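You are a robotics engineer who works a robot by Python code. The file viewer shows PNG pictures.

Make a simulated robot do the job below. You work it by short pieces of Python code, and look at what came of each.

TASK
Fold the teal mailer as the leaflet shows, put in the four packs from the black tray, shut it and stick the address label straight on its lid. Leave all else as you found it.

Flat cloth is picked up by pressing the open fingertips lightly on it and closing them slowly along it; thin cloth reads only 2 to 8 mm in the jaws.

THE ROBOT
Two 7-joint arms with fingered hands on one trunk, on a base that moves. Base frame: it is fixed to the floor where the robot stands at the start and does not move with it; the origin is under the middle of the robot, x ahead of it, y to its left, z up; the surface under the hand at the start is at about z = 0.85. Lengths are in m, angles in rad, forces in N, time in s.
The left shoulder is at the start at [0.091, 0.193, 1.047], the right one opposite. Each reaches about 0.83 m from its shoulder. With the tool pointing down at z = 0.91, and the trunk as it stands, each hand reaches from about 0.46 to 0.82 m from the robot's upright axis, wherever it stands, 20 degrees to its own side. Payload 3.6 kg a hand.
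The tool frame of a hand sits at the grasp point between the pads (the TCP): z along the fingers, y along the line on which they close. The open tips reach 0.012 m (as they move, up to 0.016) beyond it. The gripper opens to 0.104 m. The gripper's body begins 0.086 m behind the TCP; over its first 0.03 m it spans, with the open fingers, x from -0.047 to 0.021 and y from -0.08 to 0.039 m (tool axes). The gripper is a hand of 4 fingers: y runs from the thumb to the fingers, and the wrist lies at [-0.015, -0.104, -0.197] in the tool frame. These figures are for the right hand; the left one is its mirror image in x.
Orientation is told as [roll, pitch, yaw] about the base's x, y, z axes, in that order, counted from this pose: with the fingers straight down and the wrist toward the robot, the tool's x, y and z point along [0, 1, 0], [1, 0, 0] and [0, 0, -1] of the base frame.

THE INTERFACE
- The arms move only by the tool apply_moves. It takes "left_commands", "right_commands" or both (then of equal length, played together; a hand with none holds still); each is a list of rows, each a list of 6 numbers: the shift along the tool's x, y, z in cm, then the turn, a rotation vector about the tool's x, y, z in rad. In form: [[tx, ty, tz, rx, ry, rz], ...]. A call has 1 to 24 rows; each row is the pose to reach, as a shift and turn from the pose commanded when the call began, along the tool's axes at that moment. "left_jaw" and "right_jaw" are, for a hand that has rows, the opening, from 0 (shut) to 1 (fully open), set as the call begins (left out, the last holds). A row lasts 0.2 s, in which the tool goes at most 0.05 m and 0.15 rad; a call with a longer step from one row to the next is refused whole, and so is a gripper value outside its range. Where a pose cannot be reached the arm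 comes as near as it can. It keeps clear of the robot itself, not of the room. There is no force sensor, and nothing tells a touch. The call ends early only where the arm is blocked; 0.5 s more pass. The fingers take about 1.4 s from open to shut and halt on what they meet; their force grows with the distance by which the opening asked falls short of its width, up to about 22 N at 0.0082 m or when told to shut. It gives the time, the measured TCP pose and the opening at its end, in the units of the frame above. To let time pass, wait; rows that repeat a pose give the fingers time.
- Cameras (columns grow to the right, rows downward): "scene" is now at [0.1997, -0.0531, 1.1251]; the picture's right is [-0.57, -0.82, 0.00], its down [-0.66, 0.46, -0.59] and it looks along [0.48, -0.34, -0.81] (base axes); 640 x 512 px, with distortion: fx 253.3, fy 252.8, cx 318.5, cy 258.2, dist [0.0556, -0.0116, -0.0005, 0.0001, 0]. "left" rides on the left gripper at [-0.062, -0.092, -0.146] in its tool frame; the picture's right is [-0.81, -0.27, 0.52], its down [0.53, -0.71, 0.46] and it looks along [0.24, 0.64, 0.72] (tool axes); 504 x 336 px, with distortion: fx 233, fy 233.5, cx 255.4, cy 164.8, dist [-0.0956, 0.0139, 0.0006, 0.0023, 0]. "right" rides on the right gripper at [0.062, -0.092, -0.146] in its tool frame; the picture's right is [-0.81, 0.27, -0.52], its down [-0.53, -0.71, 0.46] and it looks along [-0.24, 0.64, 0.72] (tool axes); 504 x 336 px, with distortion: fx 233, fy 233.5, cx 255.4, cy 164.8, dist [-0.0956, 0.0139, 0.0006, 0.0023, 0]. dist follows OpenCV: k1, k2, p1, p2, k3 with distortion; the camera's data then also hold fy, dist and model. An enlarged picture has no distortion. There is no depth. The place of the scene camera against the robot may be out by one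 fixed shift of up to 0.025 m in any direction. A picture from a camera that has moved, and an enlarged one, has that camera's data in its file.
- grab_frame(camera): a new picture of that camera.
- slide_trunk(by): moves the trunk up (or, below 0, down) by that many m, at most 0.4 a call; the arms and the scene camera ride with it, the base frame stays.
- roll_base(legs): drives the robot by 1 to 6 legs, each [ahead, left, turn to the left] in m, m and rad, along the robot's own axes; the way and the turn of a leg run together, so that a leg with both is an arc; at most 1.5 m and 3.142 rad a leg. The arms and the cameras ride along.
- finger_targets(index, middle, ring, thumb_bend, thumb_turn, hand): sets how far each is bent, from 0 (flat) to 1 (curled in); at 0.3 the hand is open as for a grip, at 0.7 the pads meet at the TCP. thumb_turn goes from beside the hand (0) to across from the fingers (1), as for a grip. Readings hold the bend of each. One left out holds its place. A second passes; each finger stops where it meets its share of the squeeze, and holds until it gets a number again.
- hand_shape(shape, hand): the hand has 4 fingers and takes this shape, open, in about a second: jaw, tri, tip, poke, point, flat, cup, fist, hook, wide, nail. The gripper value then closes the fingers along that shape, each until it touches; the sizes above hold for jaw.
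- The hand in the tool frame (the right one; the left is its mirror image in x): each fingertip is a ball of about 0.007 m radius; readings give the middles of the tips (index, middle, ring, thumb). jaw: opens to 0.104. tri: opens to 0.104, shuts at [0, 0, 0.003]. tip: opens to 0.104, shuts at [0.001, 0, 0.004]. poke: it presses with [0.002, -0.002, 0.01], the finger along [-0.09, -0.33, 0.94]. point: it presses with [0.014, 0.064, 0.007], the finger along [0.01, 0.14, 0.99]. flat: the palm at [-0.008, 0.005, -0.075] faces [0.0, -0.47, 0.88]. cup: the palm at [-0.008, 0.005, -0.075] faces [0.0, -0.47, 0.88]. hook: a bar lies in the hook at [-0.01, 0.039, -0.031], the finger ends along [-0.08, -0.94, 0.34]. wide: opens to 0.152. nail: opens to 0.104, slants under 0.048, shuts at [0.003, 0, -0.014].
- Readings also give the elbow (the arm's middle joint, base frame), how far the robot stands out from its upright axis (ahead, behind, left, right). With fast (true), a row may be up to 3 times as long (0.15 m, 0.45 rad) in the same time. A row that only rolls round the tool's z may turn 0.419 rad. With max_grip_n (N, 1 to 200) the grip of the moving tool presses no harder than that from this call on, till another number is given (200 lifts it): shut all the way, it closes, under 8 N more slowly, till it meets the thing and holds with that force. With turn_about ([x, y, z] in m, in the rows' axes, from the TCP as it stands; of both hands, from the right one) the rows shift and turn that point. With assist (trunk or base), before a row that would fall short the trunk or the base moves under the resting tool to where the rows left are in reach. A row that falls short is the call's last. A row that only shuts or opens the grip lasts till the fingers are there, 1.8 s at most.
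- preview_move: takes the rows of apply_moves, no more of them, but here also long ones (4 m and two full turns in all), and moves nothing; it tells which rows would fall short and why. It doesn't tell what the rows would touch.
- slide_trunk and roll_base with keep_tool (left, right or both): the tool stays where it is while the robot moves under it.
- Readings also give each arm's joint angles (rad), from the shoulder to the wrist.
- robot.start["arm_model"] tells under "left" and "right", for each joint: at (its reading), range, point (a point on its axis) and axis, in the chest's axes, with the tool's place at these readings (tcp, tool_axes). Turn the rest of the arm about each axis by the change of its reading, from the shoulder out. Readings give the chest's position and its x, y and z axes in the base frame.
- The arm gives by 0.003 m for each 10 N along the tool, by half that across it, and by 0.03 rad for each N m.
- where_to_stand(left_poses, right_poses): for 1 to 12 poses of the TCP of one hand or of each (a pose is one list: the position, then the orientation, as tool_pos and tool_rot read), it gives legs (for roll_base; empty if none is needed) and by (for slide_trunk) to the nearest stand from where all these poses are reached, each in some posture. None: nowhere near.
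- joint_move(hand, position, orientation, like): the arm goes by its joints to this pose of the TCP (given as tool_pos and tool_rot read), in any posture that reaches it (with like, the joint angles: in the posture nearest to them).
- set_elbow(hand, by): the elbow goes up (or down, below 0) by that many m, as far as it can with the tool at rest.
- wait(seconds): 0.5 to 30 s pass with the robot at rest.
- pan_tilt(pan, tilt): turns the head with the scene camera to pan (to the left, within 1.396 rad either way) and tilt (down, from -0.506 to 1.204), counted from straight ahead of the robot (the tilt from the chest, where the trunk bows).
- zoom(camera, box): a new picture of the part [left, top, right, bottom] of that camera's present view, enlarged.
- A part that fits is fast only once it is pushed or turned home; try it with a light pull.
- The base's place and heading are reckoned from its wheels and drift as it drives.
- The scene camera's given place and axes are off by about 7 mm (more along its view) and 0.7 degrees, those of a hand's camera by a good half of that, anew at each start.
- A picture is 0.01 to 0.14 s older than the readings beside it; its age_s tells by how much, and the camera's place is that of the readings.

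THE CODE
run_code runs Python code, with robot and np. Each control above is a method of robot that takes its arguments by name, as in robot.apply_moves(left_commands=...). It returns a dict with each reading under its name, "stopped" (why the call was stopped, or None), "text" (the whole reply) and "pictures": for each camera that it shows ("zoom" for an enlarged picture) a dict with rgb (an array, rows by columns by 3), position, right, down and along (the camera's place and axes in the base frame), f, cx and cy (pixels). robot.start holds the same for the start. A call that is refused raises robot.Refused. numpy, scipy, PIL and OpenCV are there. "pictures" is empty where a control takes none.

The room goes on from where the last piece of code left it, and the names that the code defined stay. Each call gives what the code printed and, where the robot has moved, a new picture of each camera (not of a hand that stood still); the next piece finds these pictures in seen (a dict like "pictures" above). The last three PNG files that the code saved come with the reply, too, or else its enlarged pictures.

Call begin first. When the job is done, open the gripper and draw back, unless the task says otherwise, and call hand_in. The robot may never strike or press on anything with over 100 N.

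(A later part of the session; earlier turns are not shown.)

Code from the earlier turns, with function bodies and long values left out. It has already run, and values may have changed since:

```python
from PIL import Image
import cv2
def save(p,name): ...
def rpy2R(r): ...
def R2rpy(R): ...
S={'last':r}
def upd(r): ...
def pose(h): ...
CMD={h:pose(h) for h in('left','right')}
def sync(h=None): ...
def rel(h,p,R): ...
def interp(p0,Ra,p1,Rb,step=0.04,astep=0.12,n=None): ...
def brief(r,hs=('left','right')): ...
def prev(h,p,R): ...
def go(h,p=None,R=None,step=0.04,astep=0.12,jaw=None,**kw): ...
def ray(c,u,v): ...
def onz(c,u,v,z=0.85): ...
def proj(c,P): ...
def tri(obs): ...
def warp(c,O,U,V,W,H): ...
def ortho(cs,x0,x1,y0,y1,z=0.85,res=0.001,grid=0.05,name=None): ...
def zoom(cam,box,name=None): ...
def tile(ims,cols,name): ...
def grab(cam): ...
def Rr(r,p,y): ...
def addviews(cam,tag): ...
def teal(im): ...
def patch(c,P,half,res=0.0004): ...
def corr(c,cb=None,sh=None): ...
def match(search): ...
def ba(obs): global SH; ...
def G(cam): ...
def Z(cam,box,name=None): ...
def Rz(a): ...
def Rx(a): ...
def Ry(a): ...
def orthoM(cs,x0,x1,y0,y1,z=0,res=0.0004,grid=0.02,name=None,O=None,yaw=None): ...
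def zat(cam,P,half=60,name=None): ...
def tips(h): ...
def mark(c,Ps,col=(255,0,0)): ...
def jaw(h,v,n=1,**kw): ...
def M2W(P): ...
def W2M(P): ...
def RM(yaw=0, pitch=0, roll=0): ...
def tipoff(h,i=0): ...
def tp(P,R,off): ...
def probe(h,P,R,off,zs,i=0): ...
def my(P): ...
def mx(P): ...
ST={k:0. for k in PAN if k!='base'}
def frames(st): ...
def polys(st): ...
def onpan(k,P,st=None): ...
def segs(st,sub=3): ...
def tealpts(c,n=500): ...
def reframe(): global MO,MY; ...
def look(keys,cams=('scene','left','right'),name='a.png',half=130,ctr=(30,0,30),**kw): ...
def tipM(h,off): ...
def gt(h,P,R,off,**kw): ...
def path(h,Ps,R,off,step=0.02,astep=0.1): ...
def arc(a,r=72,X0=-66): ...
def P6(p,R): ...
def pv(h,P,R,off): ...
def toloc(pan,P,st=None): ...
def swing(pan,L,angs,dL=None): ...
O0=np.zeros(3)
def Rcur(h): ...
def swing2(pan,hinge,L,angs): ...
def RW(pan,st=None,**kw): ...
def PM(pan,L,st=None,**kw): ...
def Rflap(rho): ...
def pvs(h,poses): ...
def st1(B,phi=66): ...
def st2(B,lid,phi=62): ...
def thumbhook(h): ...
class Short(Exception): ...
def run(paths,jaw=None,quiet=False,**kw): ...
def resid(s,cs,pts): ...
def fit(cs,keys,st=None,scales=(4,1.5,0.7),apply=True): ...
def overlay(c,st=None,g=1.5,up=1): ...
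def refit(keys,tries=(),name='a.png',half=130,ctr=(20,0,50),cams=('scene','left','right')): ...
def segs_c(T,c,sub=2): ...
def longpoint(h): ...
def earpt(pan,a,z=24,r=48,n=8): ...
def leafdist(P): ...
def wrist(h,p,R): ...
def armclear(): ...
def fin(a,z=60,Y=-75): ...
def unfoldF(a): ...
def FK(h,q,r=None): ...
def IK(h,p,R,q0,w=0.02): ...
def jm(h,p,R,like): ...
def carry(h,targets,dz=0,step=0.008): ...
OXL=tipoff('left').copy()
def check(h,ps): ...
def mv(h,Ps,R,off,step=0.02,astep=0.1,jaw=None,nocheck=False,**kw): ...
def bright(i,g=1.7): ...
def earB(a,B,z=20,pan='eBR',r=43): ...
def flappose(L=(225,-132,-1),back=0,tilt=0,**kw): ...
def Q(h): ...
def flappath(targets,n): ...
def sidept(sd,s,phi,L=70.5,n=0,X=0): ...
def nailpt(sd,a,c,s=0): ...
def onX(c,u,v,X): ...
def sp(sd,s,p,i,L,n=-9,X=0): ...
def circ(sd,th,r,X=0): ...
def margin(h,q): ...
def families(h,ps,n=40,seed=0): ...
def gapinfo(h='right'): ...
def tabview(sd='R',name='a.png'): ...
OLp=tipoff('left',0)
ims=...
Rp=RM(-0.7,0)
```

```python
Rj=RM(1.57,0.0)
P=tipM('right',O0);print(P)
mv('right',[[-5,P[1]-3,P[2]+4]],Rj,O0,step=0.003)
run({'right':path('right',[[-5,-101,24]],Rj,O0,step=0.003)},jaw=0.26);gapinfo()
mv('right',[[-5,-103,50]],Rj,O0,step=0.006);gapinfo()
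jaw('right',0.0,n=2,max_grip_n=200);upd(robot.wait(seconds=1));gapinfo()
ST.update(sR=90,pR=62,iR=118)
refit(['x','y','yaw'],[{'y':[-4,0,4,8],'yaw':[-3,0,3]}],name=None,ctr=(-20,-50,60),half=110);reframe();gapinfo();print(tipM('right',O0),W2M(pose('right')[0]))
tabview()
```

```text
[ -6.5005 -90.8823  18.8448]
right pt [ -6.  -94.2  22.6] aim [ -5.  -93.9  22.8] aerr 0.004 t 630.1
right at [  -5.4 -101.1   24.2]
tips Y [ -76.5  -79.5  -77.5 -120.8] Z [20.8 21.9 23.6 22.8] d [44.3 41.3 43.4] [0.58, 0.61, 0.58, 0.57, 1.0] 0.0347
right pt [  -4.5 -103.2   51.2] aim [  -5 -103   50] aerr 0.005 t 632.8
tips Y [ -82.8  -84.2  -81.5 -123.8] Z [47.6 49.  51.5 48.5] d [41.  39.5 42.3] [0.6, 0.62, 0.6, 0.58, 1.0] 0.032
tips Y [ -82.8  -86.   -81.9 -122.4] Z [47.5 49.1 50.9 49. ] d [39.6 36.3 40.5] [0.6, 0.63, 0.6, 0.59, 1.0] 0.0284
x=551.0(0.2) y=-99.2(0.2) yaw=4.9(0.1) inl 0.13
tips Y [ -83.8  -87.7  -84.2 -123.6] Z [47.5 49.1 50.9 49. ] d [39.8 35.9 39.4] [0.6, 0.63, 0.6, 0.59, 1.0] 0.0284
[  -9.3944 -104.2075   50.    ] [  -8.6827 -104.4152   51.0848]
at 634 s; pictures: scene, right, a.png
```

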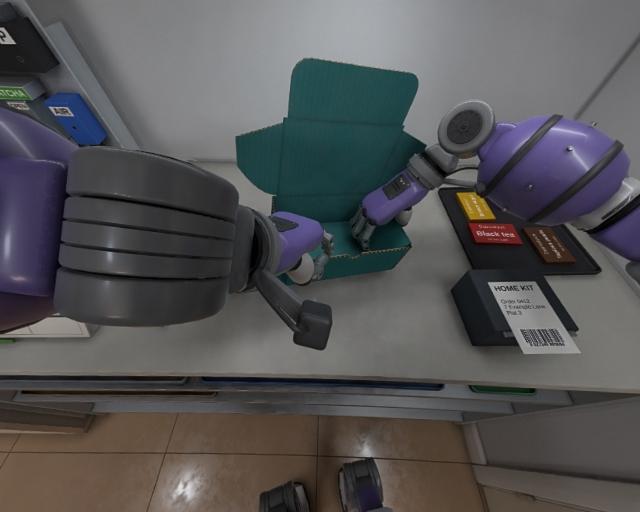

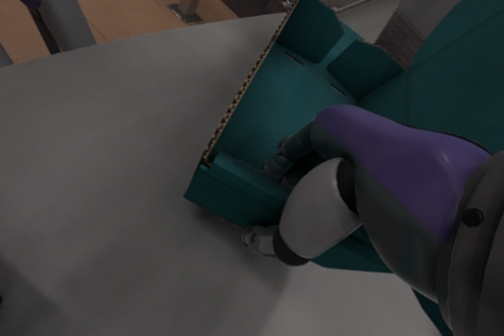

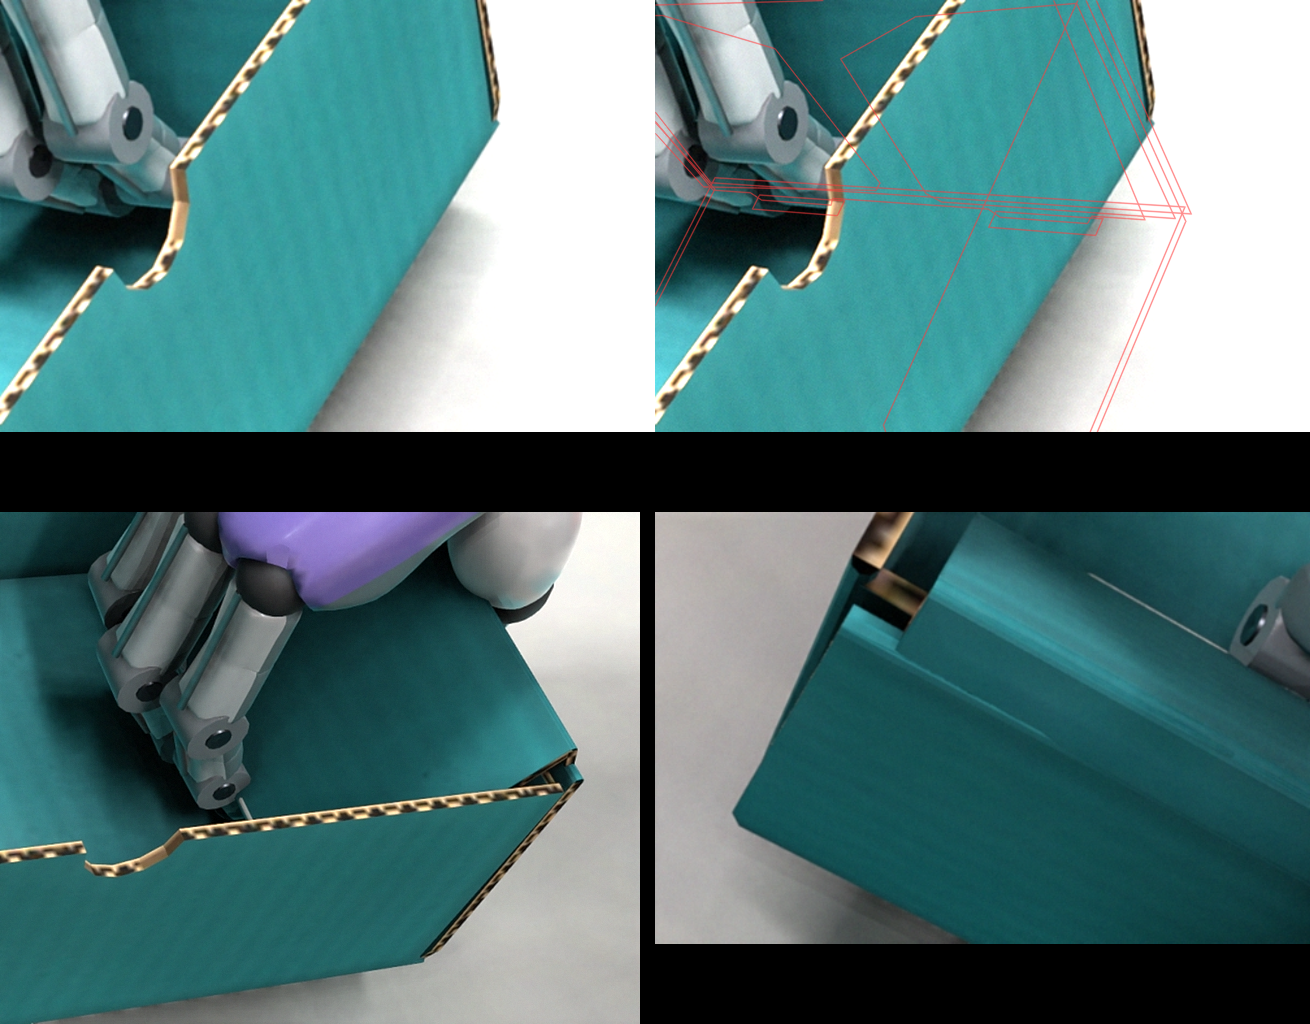

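```python
p,R=CMD['right']
run({'right':interp(p,R,p+[0,0,-0.026],R,0.004,0.1)})
jaw('right',0.5,n=2);upd(robot.wait(seconds=0.5));gapinfo()
ST.update(sR=85,pR=30,iR=115)
refit(['x','y','yaw'],[{'y':[-8,-4,0,4,8],'yaw':[-6,-3,0,3]}],name='b.png',ctr=(-20,-50,60),half=130);reframe();gapinfo();print(tipM('right',O0),W2M(pose('right')[0]))
tabview()
```

```text
right at [  -8.7 -102.7   23.7]
tips Y [ -67.8  -69.9  -69.9 -136.2] Z [20.1 19.7 24.  21.3] d [68.4 66.3 66.3] [0.5, 0.5, 0.5, 0.49, 1.0] 0.0527
x=554.1(0.1) y=-115.1(0.1) yaw=2.7(0.0) inl 0.42
tips Y [ -52.2  -53.7  -53.  -120.4] Z [20.1 19.7 24.  21.3] d [68.2 66.8 67.4] [0.5, 0.5, 0.5, 0.49, 1.0] 0.0527
[ -7.8328 -88.4455  24.    ] [ -7.129  -86.8233  23.9848]
at 638 s; pictures: scene, right, b.png, a.png
```

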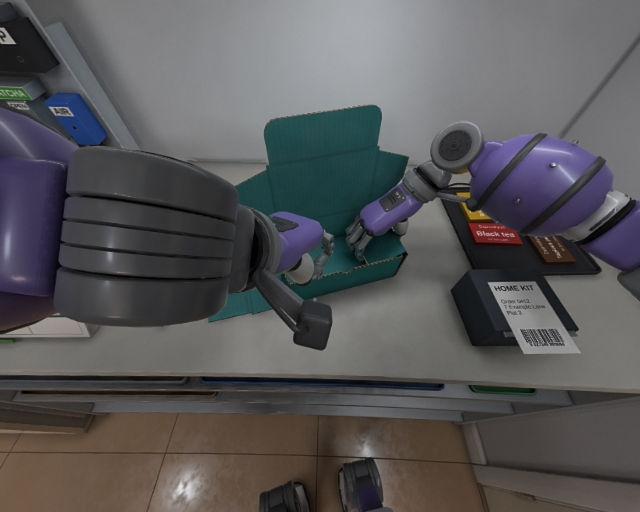

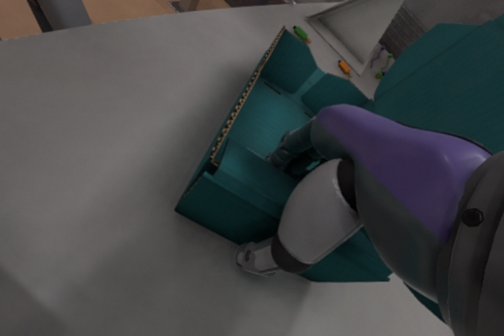

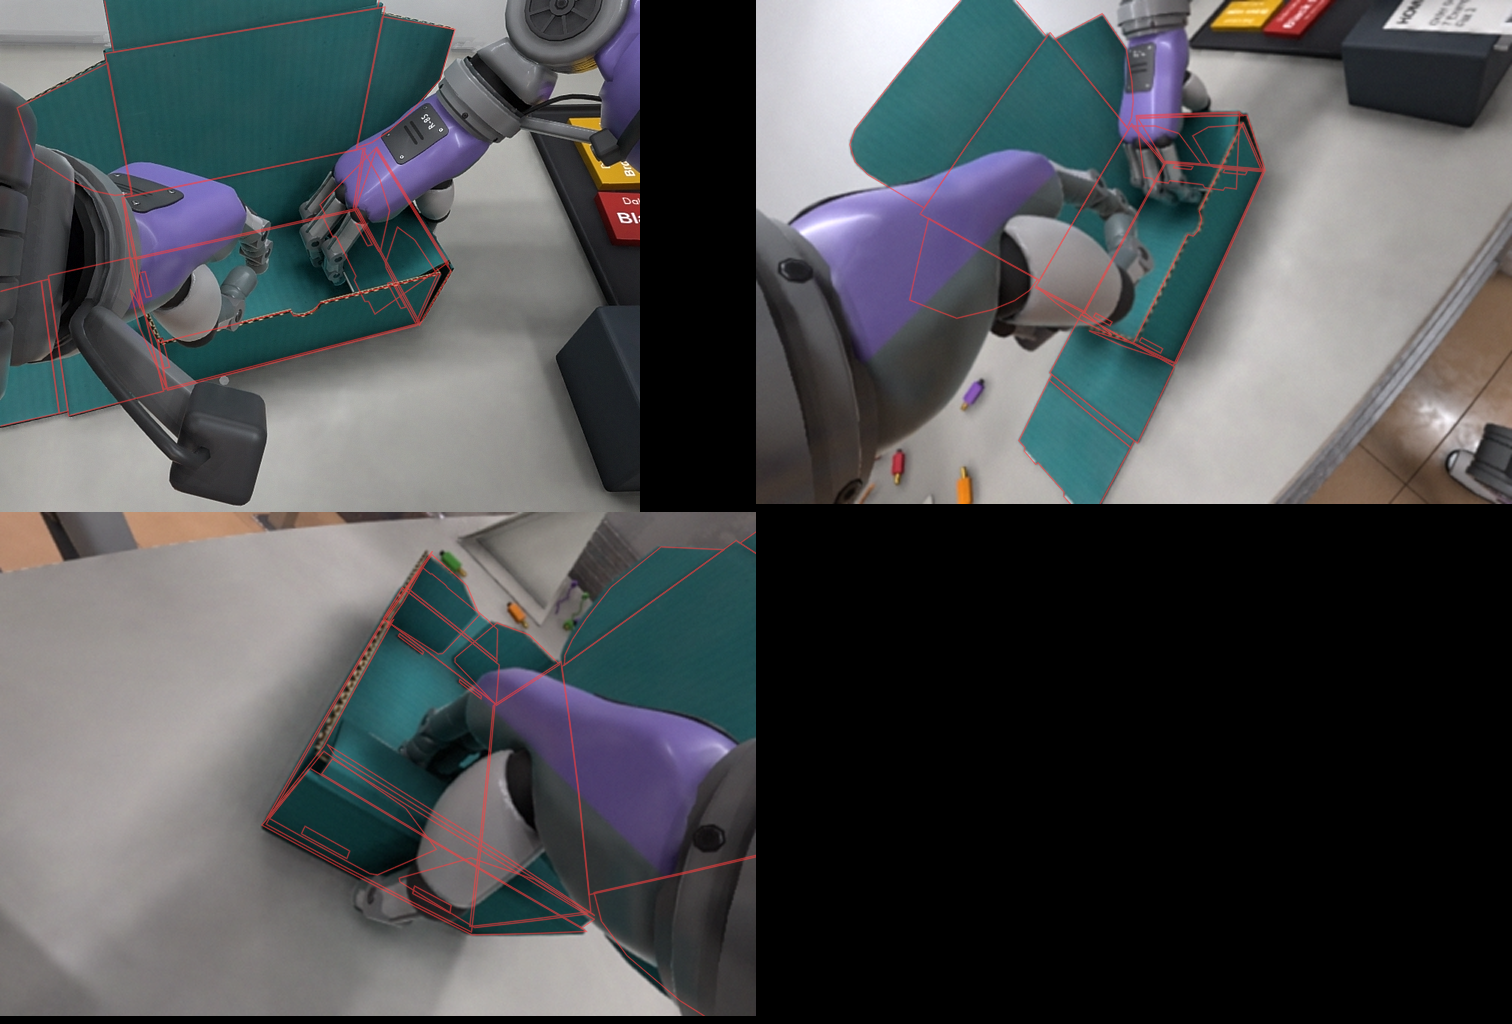

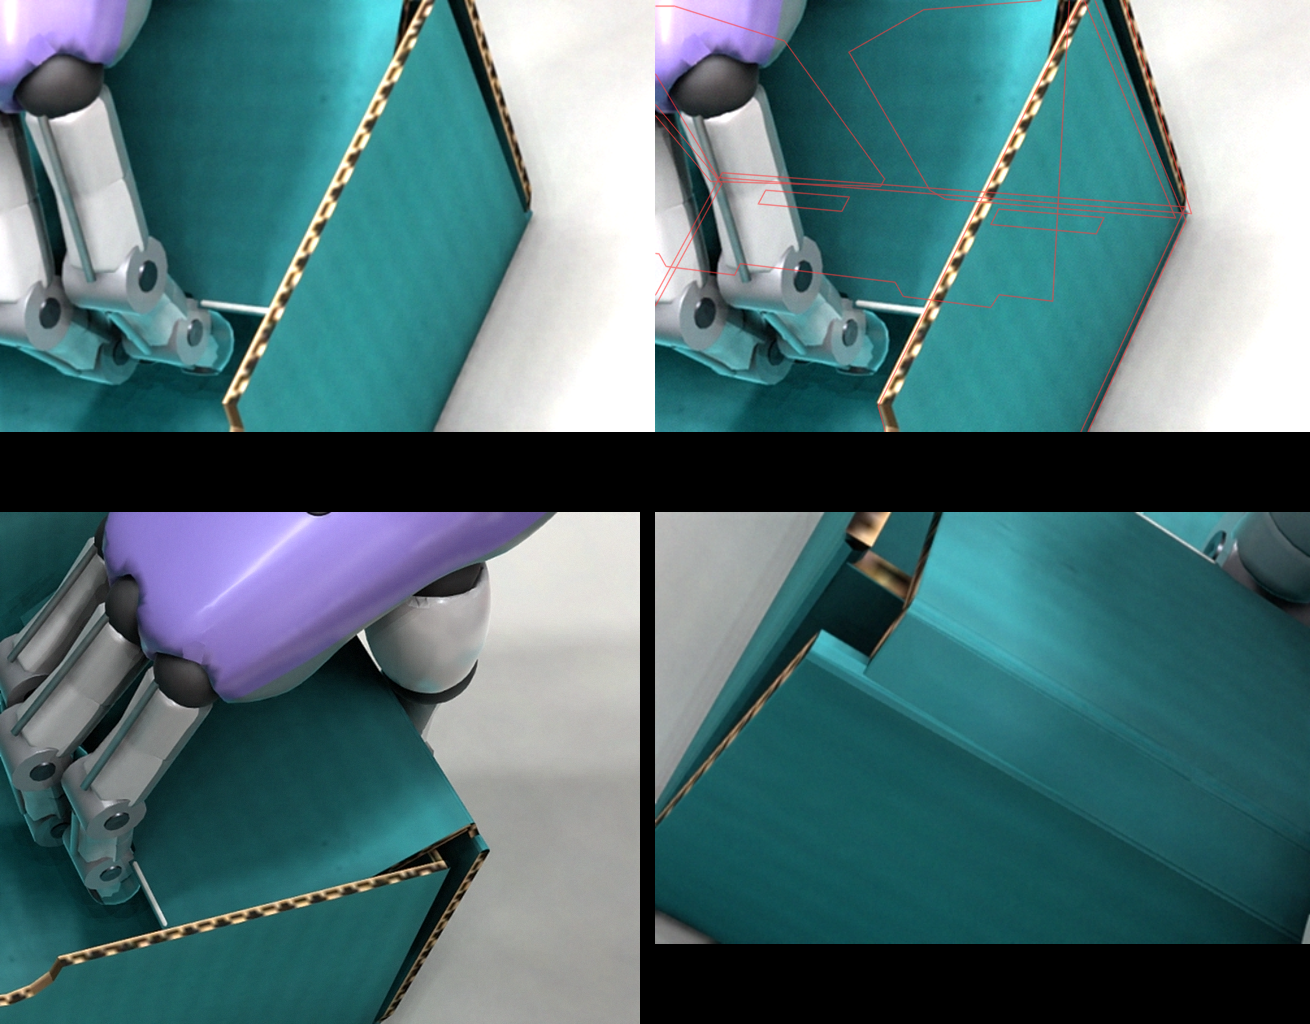

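```python
Rj=RM(1.57,0.0)
run({'right':path('right',[[-6,-84,26]],Rj,O0,step=0.002)},jaw=1.0);jaw('right',1.0,n=2);gapinfo()
mv('right',[[-6,-80,50],[-6,-82,80],[-6,-90,125],[-10,-150,160]],Rj,O0,step=0.01)
mv('left',[[-70,60,170]],RM(-0.9,0),OLp,step=0.03)
ST.update(sR=75,pR=30,iR=95)
refit(['x','y','yaw'],[{'y':[-8,-4,0,4,8],'yaw':[-6,-3,0,3]}],name=None,ctr=(-20,-50,60),half=130);reframe()
refit(['x','y','yaw','sR','iR'],[{'sR':[-15,-10,-5,0,5],'iR':[-30,-20,-10,0,10]}],name='b.png',ctr=(-20,-70,60),half=100);reframe()
c3=zat('scene',M2W([-63,-115,60]),30);Image.fromarray(bright(c3,2)).save('a.png')
```

```text
right at [ -6.3 -82.6  26.3]
tips Y [ -26.   -23.3  -23.8 -143.1] Z [23.2 22.2 26.9 24.9] d [117.  119.8 119.2] [0.31, 0.3, 0.3, 0.27, 0.97] 0.1031
right pt [ -10.3 -148.6  160.5] aim [ -10 -150  160] aerr 0.002 t 644.1
left pt [-70.2  60.5 170.3] aim [-70  60 170] aerr 0.003 t 645.0
x=554.7(0.1) y=-112.4(0.2) yaw=2.7(0.1) inl 0.41
x=554.4(0.1) y=-112.7(0.2) yaw=2.6(0.1) sR=84.2(0.2) iR=92.4(1.1) inl 0.44
at 645 s; pictures: scene, right, left, b.png, a.png
```

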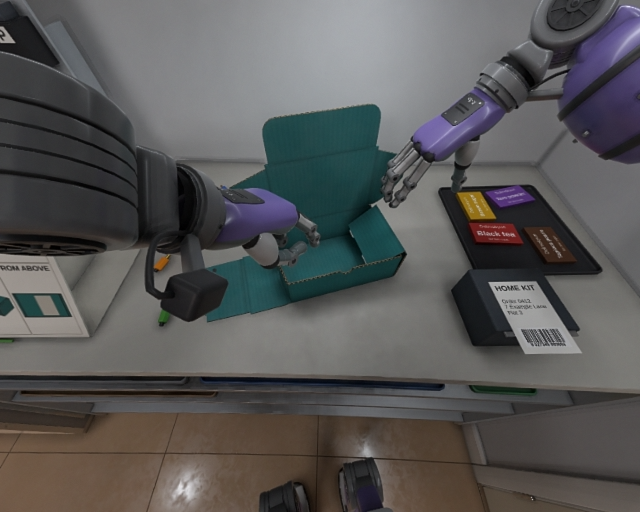

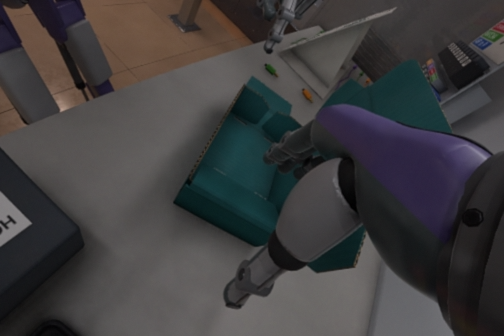

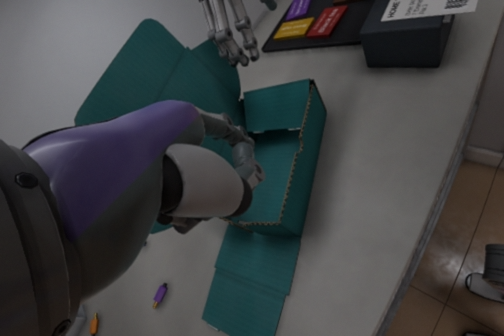

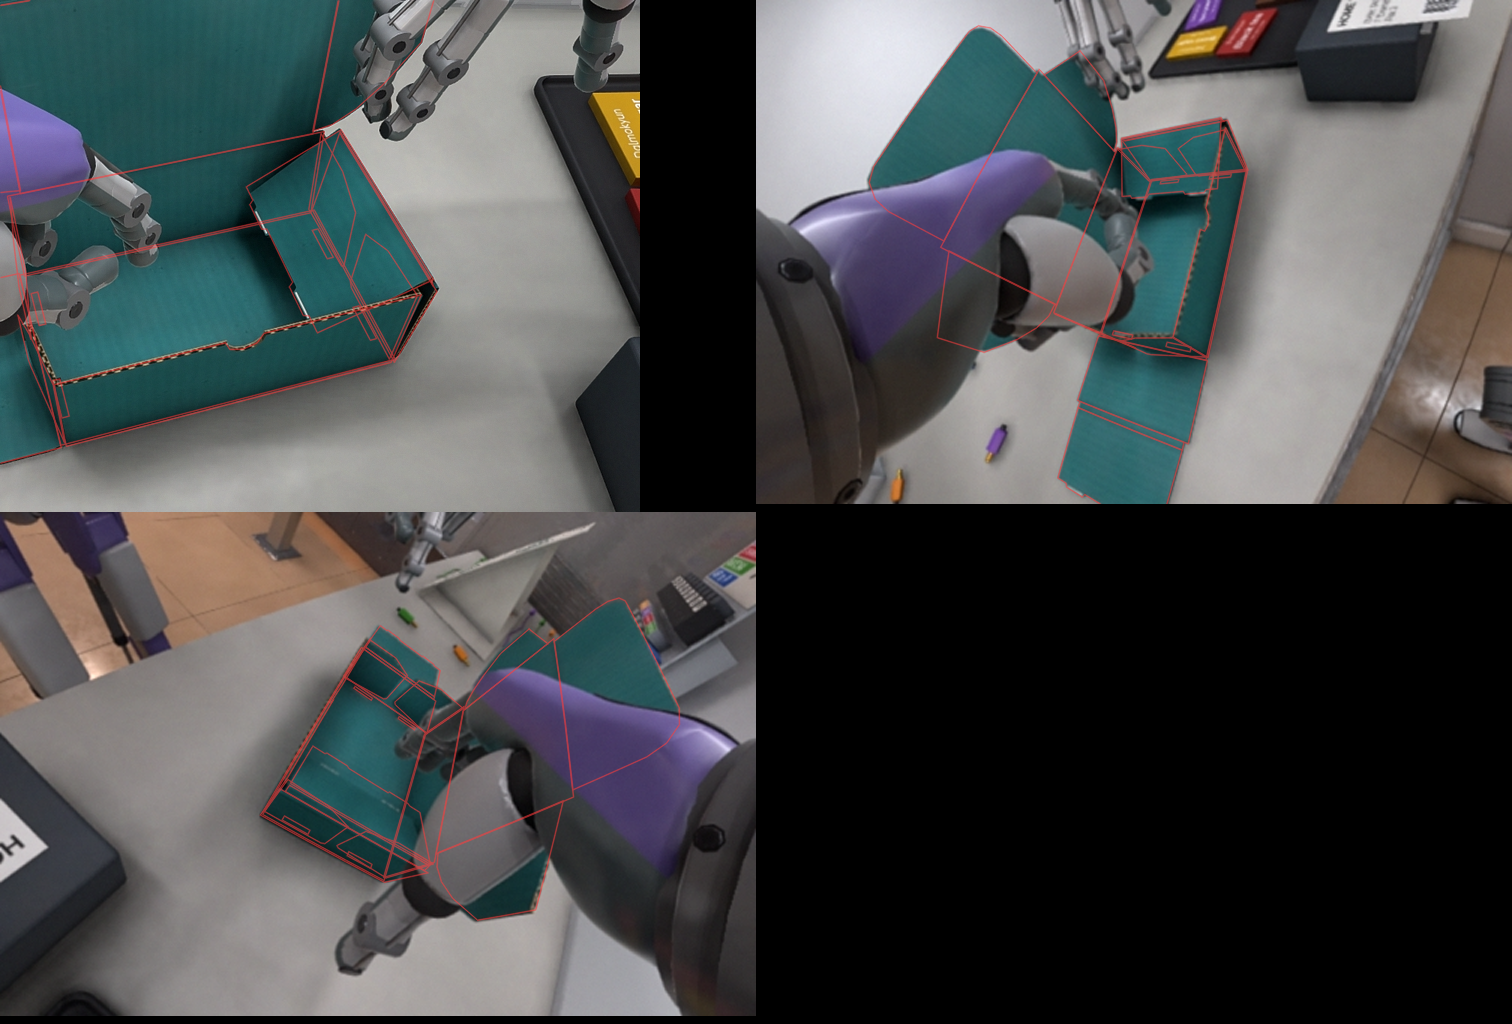

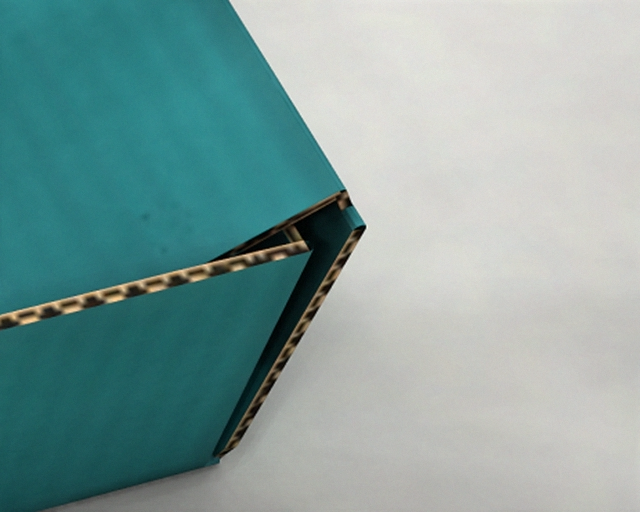

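```python
c3=zat('scene',M2W([-63,-115,70]),12);c2=zat('left',M2W([-60,-110,72]),20)
im=bright(c3,2.2)[128:384,160:480];im=cv2.resize(im,None,fx=3,fy=3,interpolation=cv2.INTER_CUBIC)
tile([im,bright(c2,2.5)],2,'a.png')
```

```text
at 645 s; pictures: a.png
```

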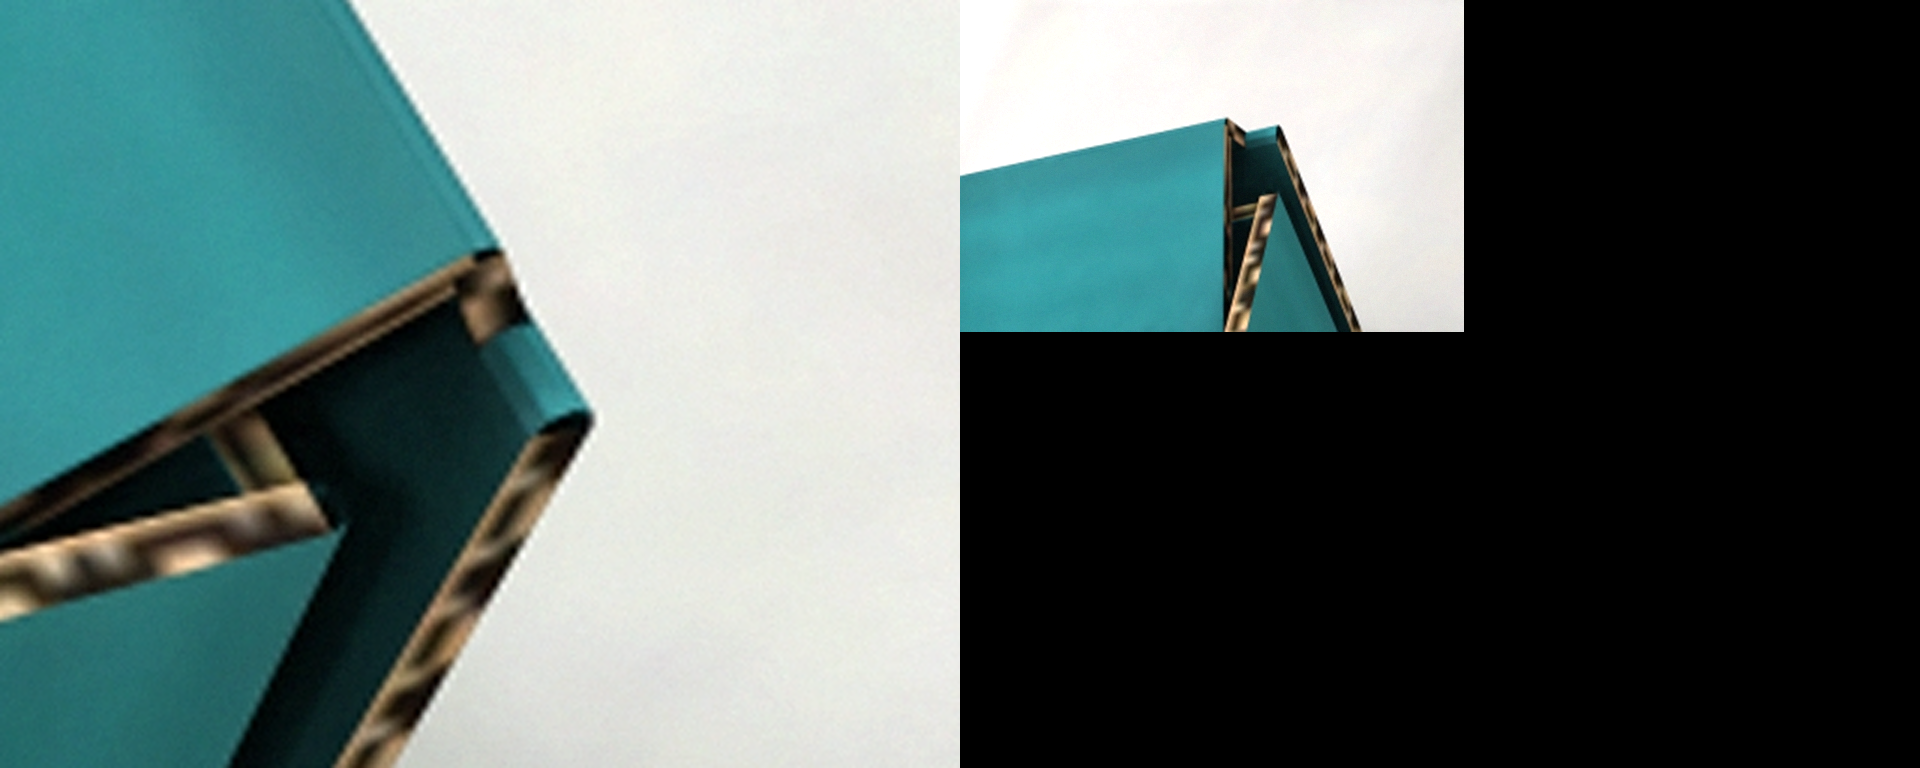

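```python
f=lambda u,v:(160+u/3,128+v/3)
pts={n:onX(c3,*f(*uv),X) for n,uv,X in [('outer top',(563,428),-67.5),('outer low',(368,765),-67.5),('spine out',(503,328),-63.5),('spine in',(483,268),-63.5),('inner far',(5,520),-62.4),('ear',(240,425),-62),('front top',(320,508),-65.3)]}
for n,p in pts.items(): print(n,p.round(1))
ang=lambda a,b:np.degrees(np.arctan2((b-a)[2],-(b-a)[1]))
print(ang(pts['outer low'],pts['outer top']),ang(pts['outer top'],pts['spine in']),ang(pts['spine out'],pts['spine in']),ang(pts['spine in'],pts['inner far'])%360)
```

```text
outer top [ -67.5 -114.1   74.4]
outer low [ -67.5 -112.4   53.7]
spine out [ -63.5 -113.4   75.6]
spine in [ -63.5 -111.2   80. ]
inner far [-62.4 -95.7  69. ]
ear [ -62.  -104.9   70.9]
front top [ -65.3 -106.9   69.3]
85.22086980889489 117.09650226335856 116.1306705600049 215.41392888142306
at 645 s; pictures: none, as the robot has not moved
```

```python
ST.update(sR=85,pR=32,iR=92)
print('edge',onpan('iR',[0,-257.5,-1]).round(1))
OFc=np.array([0,0.0148,0.003]);OTc=np.array([0,-0.0158,0.003])
Rq=RM(1.57,-0.75)
ps=path('right',[[-5,-150,110],[-5,-130,66],[-5,-117,56]],[RM(1.57,-0.6),Rq,Rq],OTc,step=0.04,astep=0.14)
print(pvs('right',ps))
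q=Q('right')
for p,R in ps[::2]+ps[-1:]:
    q,e=IK('right',p,R,q);pts=FK('right',q)[2];print(q.round(2),round(e,3),pts[3].round(3),pts[5].round(3))
Rl=RM(-1.35,0.15)
ps=path('left',[[-15,0,110],[-15,-25,30],[-15,-45,5]],Rl,OXL,step=0.04,astep=0.14);print(pvs('left',ps))
q=Q('left')
for p,R in ps[::2]+ps[-1:]:
    q,e=IK('left',p,R,q);pts=FK('left',q)[2];print(q.round(2),round(e,3),pts[3].round(3),pts[5].round(3),leafdist(pts[5]+np.linspace(0,1,11)[:,None]*(pts[3]-pts[5])).min().round(3))
```

```text
edge [ -0.  -49.7  43.7]
every row is in reach
[ 1.33  1.05 -0.66  1.57  1.97 -1.59 -1.18] 0.0 [ 0.3   -0.452  1.115] [ 0.573 -0.389  1.186]
[ 1.2   1.02 -0.59  1.44  2.14 -1.56 -1.34] 0.0 [ 0.291 -0.449  1.094] [ 0.577 -0.423  1.136]
[ 1.1   0.95 -0.52  1.28  2.29 -1.59 -1.5 ] 0.0 [ 0.291 -0.436  1.068] [ 0.58  -0.448  1.076]
[ 1.02  0.84 -0.51  1.14  2.34 -1.62 -1.65] 0.0 [ 0.294 -0.415  1.038] [ 0.58  -0.443  1.003]
[ 1.01  0.82 -0.52  1.16  2.33 -1.59 -1.65] 0.0 [ 0.293 -0.411  1.032] [ 0.579 -0.43   0.993]
every row is in reach
[ 2.02  0.7  -1.59  2.31  1.17 -1.08  0.75] 0.0 [0.406 0.373 1.208] [0.424 0.084 1.204] 0.253
[ 1.96  0.62 -1.62  2.05  1.35 -1.01  0.29] 0.0 [0.42  0.352 1.192] [0.488 0.071 1.176] 0.218
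[ 1.89  0.52 -1.66  1.87  1.4  -0.97  0.07] 0.0 [0.432 0.325 1.17 ] [0.52  0.052 1.135] 0.195
[ 1.8   0.45 -1.71  1.78  1.3  -0.9   0.07] 0.0 [0.435 0.305 1.14 ] [0.521 0.035 1.082] 0.184
[ 1.75  0.38 -1.73  1.71  1.26 -0.86  0.08] 0.0 [0.439 0.284 1.125] [0.522 0.015 1.057] 0.182
at 645 s; pictures: scene
```

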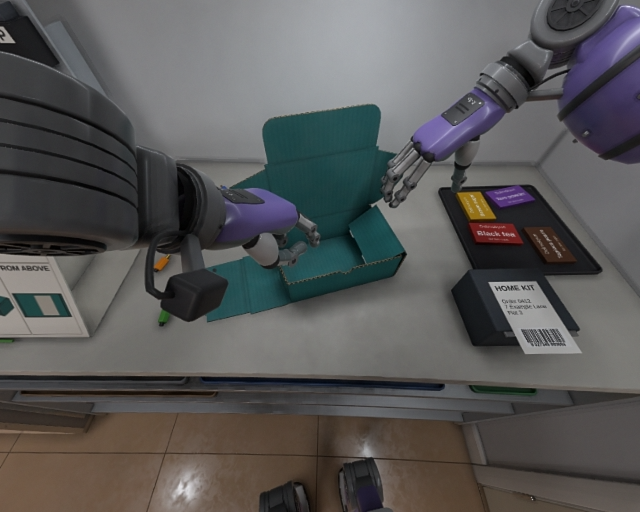

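```python
mv('left',[[-15,20,150]],RM(-1.35,0.15),OLp,step=0.03)
upd(robot.finger_targets(index=0.0,hand='left'));r=upd(robot.wait(seconds=0.5));print(r['left_fingertips'])
OXL=tipoff('left',0)
Rl=RM(-1.35,0.15)
mv('left',[[-15,-20,90],[-15,-30,35],[-15,-43,12],[-15,-43,1]],Rl,OXL,step=0.015)
print(W2M(tips('left')).round(1))
Rq=RM(1.57,-0.75)
mv('right',[[-5,-170,120]],RM(1.57,-0.5),O0,step=0.03,jaw=0.15)
upd(robot.set_elbow(hand='right',by=0.04));sync('right')
mv('right',[[-5,-135,72]],Rq,OTc,step=0.02);gapinfo();print(S['last']['right_elbow'],S['last']['right_fingertips'])
refit(['x','y','yaw','sR','iR'],name='a.png',ctr=(-20,-70,60),half=100);reframe()
```

```text
left pt [-15.4  17.8 150.8] aim [-15  20 150] aerr 0.005 t 646.5
[[-0.0122, 0.0973, -0.0247], [0.0098, -0.0074, -0.0577], [0.0248, -0.01, -0.063], [-0.0167, 0.0294, -0.027]]
left pt [-15.  -42.1   3.9] aim [-15 -43   1] aerr 0.015 t 651.3
[[-14.2 -44.1   7.5]
 [-15.2  59.7  50.6]
 [ -1.   64.8  56.2]
 [-34.   22.3  15.3]]
right pt [  -4.6 -169.8  120.5] aim [  -5 -170  120] aerr 0.001 t 653.0
right pt [  -7.  -133.6   71.6] aim [  -5 -135   72] aerr 0.004 t 655.5
tips Y [-110.8 -110.2 -110.9 -132.7] Z [91.9 91.6 94.8 72. ] d [21.9 22.6 21.8] [0.64, 0.63, 0.63, 0.65, 1.0] 0.0137
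[0.296, -0.4362, 1.0761] [[0.0066, 0.0147, 0.0037], [-0.0104, 0.0149, 0.0044], [-0.0267, 0.0165, 0.0016], [-0.0002, -0.0149, 0.0033]]
x=555.5(0.1) y=-113.6(0.1) yaw=2.6(0.1) sR=84.7(0.2) iR=94.0(0.6) inl 0.39
at 656 s; pictures: scene, right, left, a.png
```

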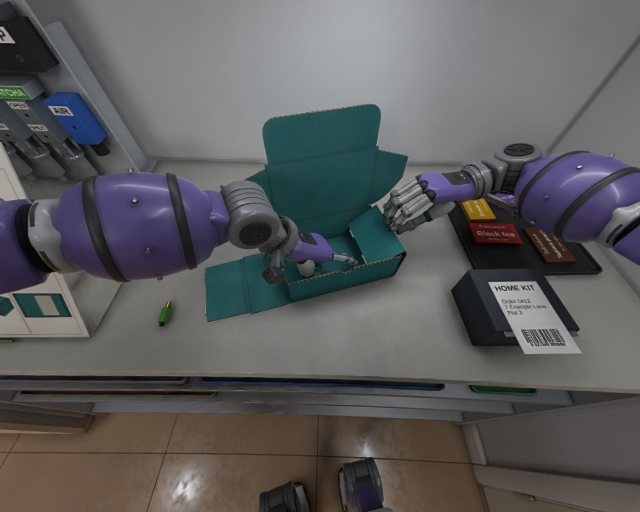

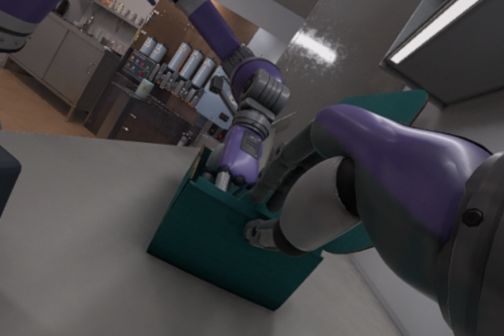

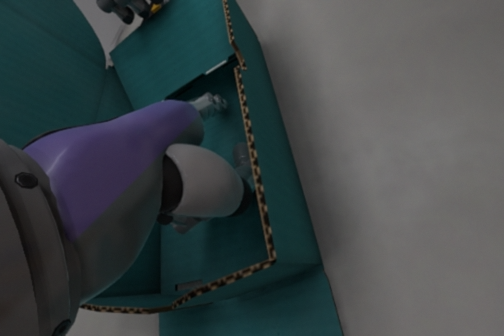

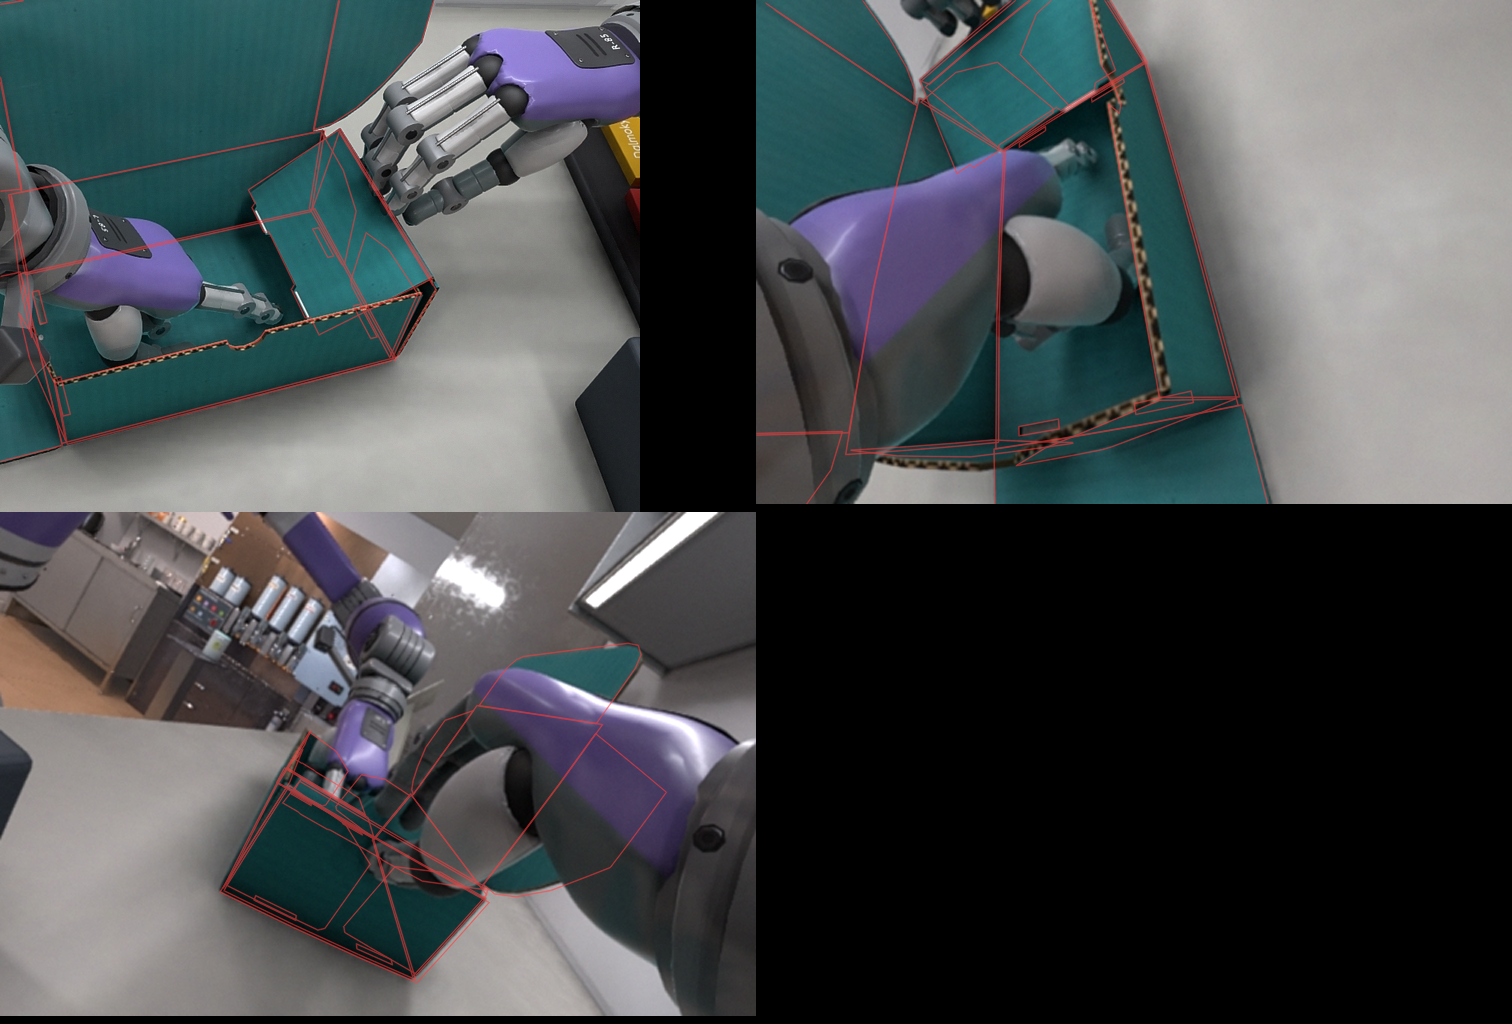

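```python
Rq=RM(1.57,-0.75);Rl=RM(-1.35,0.15)
mv('right',[[-3,-122,66],[-3,-118,63]],Rq,OTc,step=0.004);gapinfo()
mv('left',[[-10,-46,10],[-8,-52,15],[-8,-48,26],[-8,-41,43],[-8,-38,58]],Rl,OXL,step=0.005)
print(W2M(tips('left'))[0].round(1));gapinfo()
def spineview(sd='R',name='a.png',half=25):
    sg=-1 if sd=='R' else 1
    c3=zat('scene',M2W([-55,sg*90,70]),half);c4=zat('scene',M2W([-20,sg*70,60]),70);c2=G('left');c1=G('right')
    tile([bright(c3,2),bright(c4,1.8),bright(c2,2),bright(c1,2)],2,name);return c3
c3=spineview()
```

```text
right pt [  -4.1 -119.3   62.4] aim [  -3 -118   63] aerr 0.004 t 657.2
tips Y [ -96.5  -95.9  -96.6 -120.8] Z [82.7 82.3 85.5 62.6] d [24.3 25.  24.3] [0.64, 0.63, 0.63, 0.62, 1.0] 0.0177
left pt [ -8.5 -39.7  59.8] aim [ -8 -38  58] aerr 0.004 t 660.9
[ -8.4 -39.1  60.2]
tips Y [ -96.7  -96.1  -96.8 -120.8] Z [82.8 82.4 85.6 61.9] d [24.1 24.7 24. ] [0.64, 0.64, 0.63, 0.64, 1.0] 0.0156
at 661 s; pictures: scene, right, left, a.png
```

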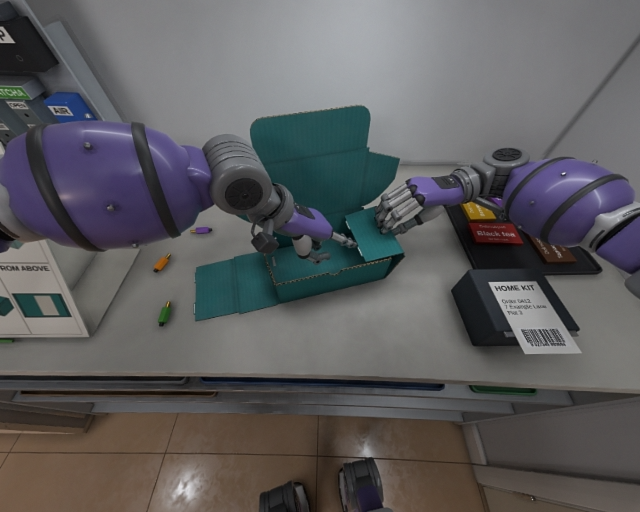

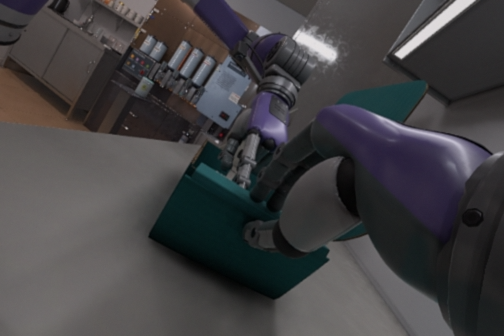

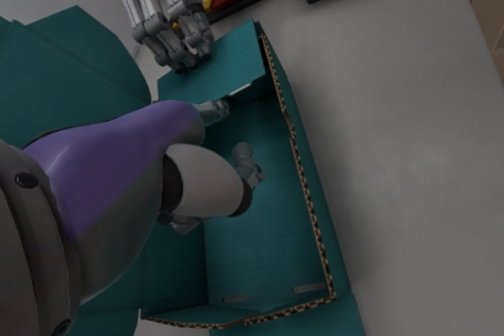

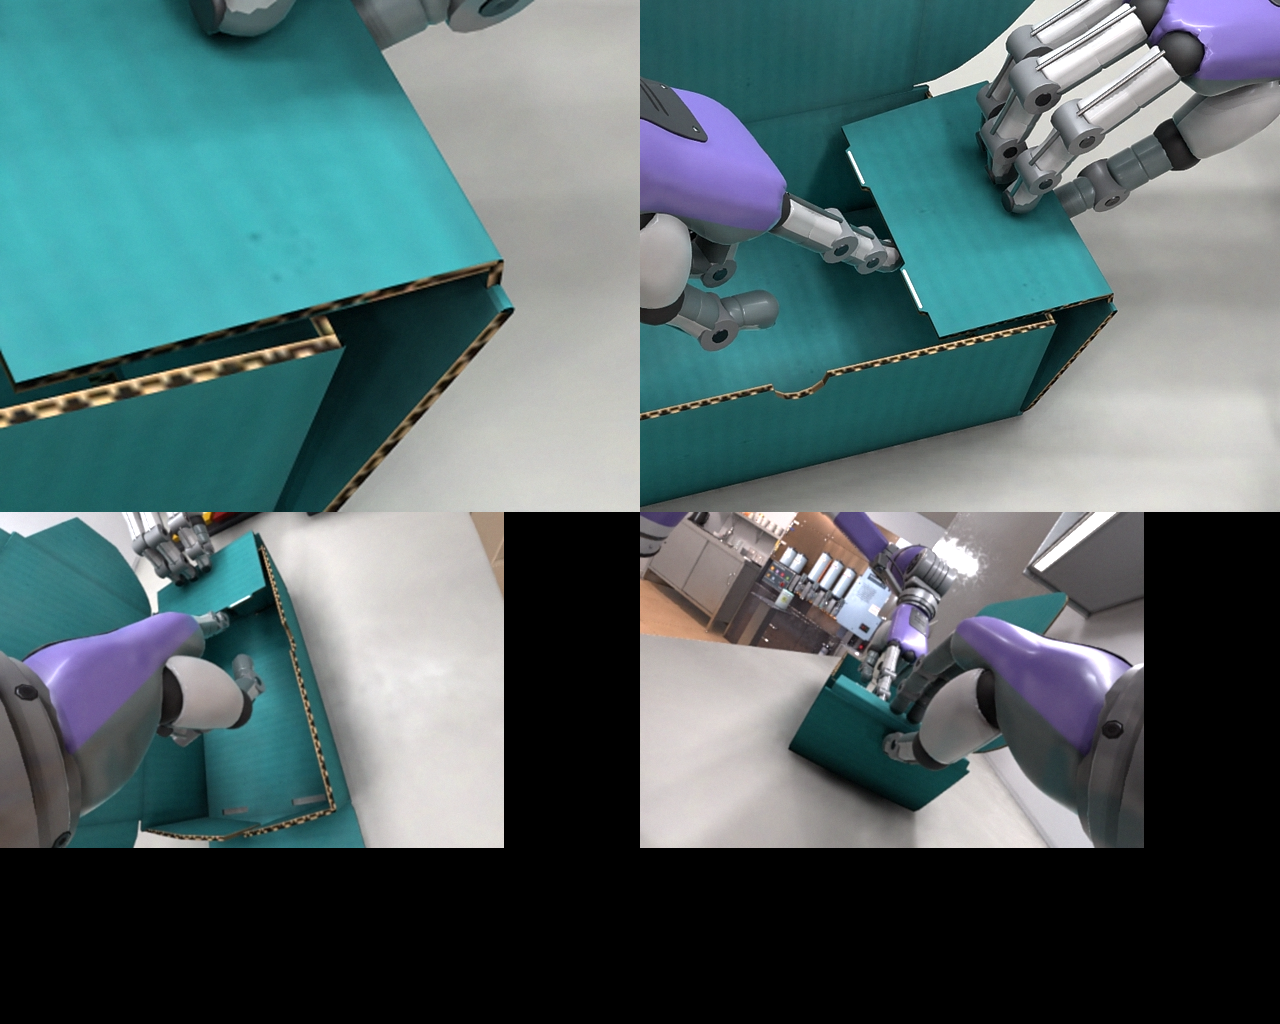

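```python
ST.update(sR=75,pR=20,iR=85)
refit(['x','y','yaw','sR','iR'],[{'y':[8,12,16,20,24],'yaw':[-2,0,2]},{'sR':[-4,0,4],'iR':[-8,0,8]}],name=None,ctr=(-20,-70,60),half=100);reframe();gapinfo()
P=tipM('left',OXL);print(P)
Rl=Rcur('left')
mv('left',[[-8,P[1]-2,40],[-8,P[1]-2,22],[-8,-56,12],[-8,-56,1]],Rl,OXL,step=0.006)
mv('right',[tipM('right',OTc)+[0,0,7]],Rcur('right'),OTc,step=0.004)
ST.update(sR=78,pR=28,iR=92)
refit(['x','y','yaw','sR','iR'],[{'sR':[-4,0,4],'iR':[-16,-8,0,8]}],name='a.png',ctr=(-20,-70,60),half=100);reframe();gapinfo();print(W2M(tips('left'))[0])
```

```text
x=556.6(0.1) y=-94.0(0.1) yaw=0.9(0.1) sR=73.9(0.3) iR=89.4(0.4) inl 0.41
tips Y [-116.6 -115.4 -115.7 -140.5] Z [82.8 82.4 85.6 61.9] d [23.9 25.  24.8] [0.64, 0.64, 0.63, 0.64, 1.0] 0.0156
[ -8.2659 -57.8468  58.    ]
left pt [ -7.2 -55.9   7.8] aim [ -8 -56   1] aerr 0.024 t 663.8
right pt [  -1.6 -137.8   68.7] aim [  -0.9 -137.7   70. ] aerr 0.004 t 664.7
x=557.8(0.1) y=-92.6(0.1) yaw=0.8(0.0) sR=75.2(0.2) iR=85.7(0.3) inl 0.36
tips Y [-116.7 -115.4 -115.6 -138.7] Z [89.  89.  91.8 69. ] d [22.  23.3 23. ] [0.64, 0.64, 0.63, 0.64, 1.0] 0.0154
[ -9.061  -64.1064   8.9351]
at 665 s; pictures: scene, right, left, a.png
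```

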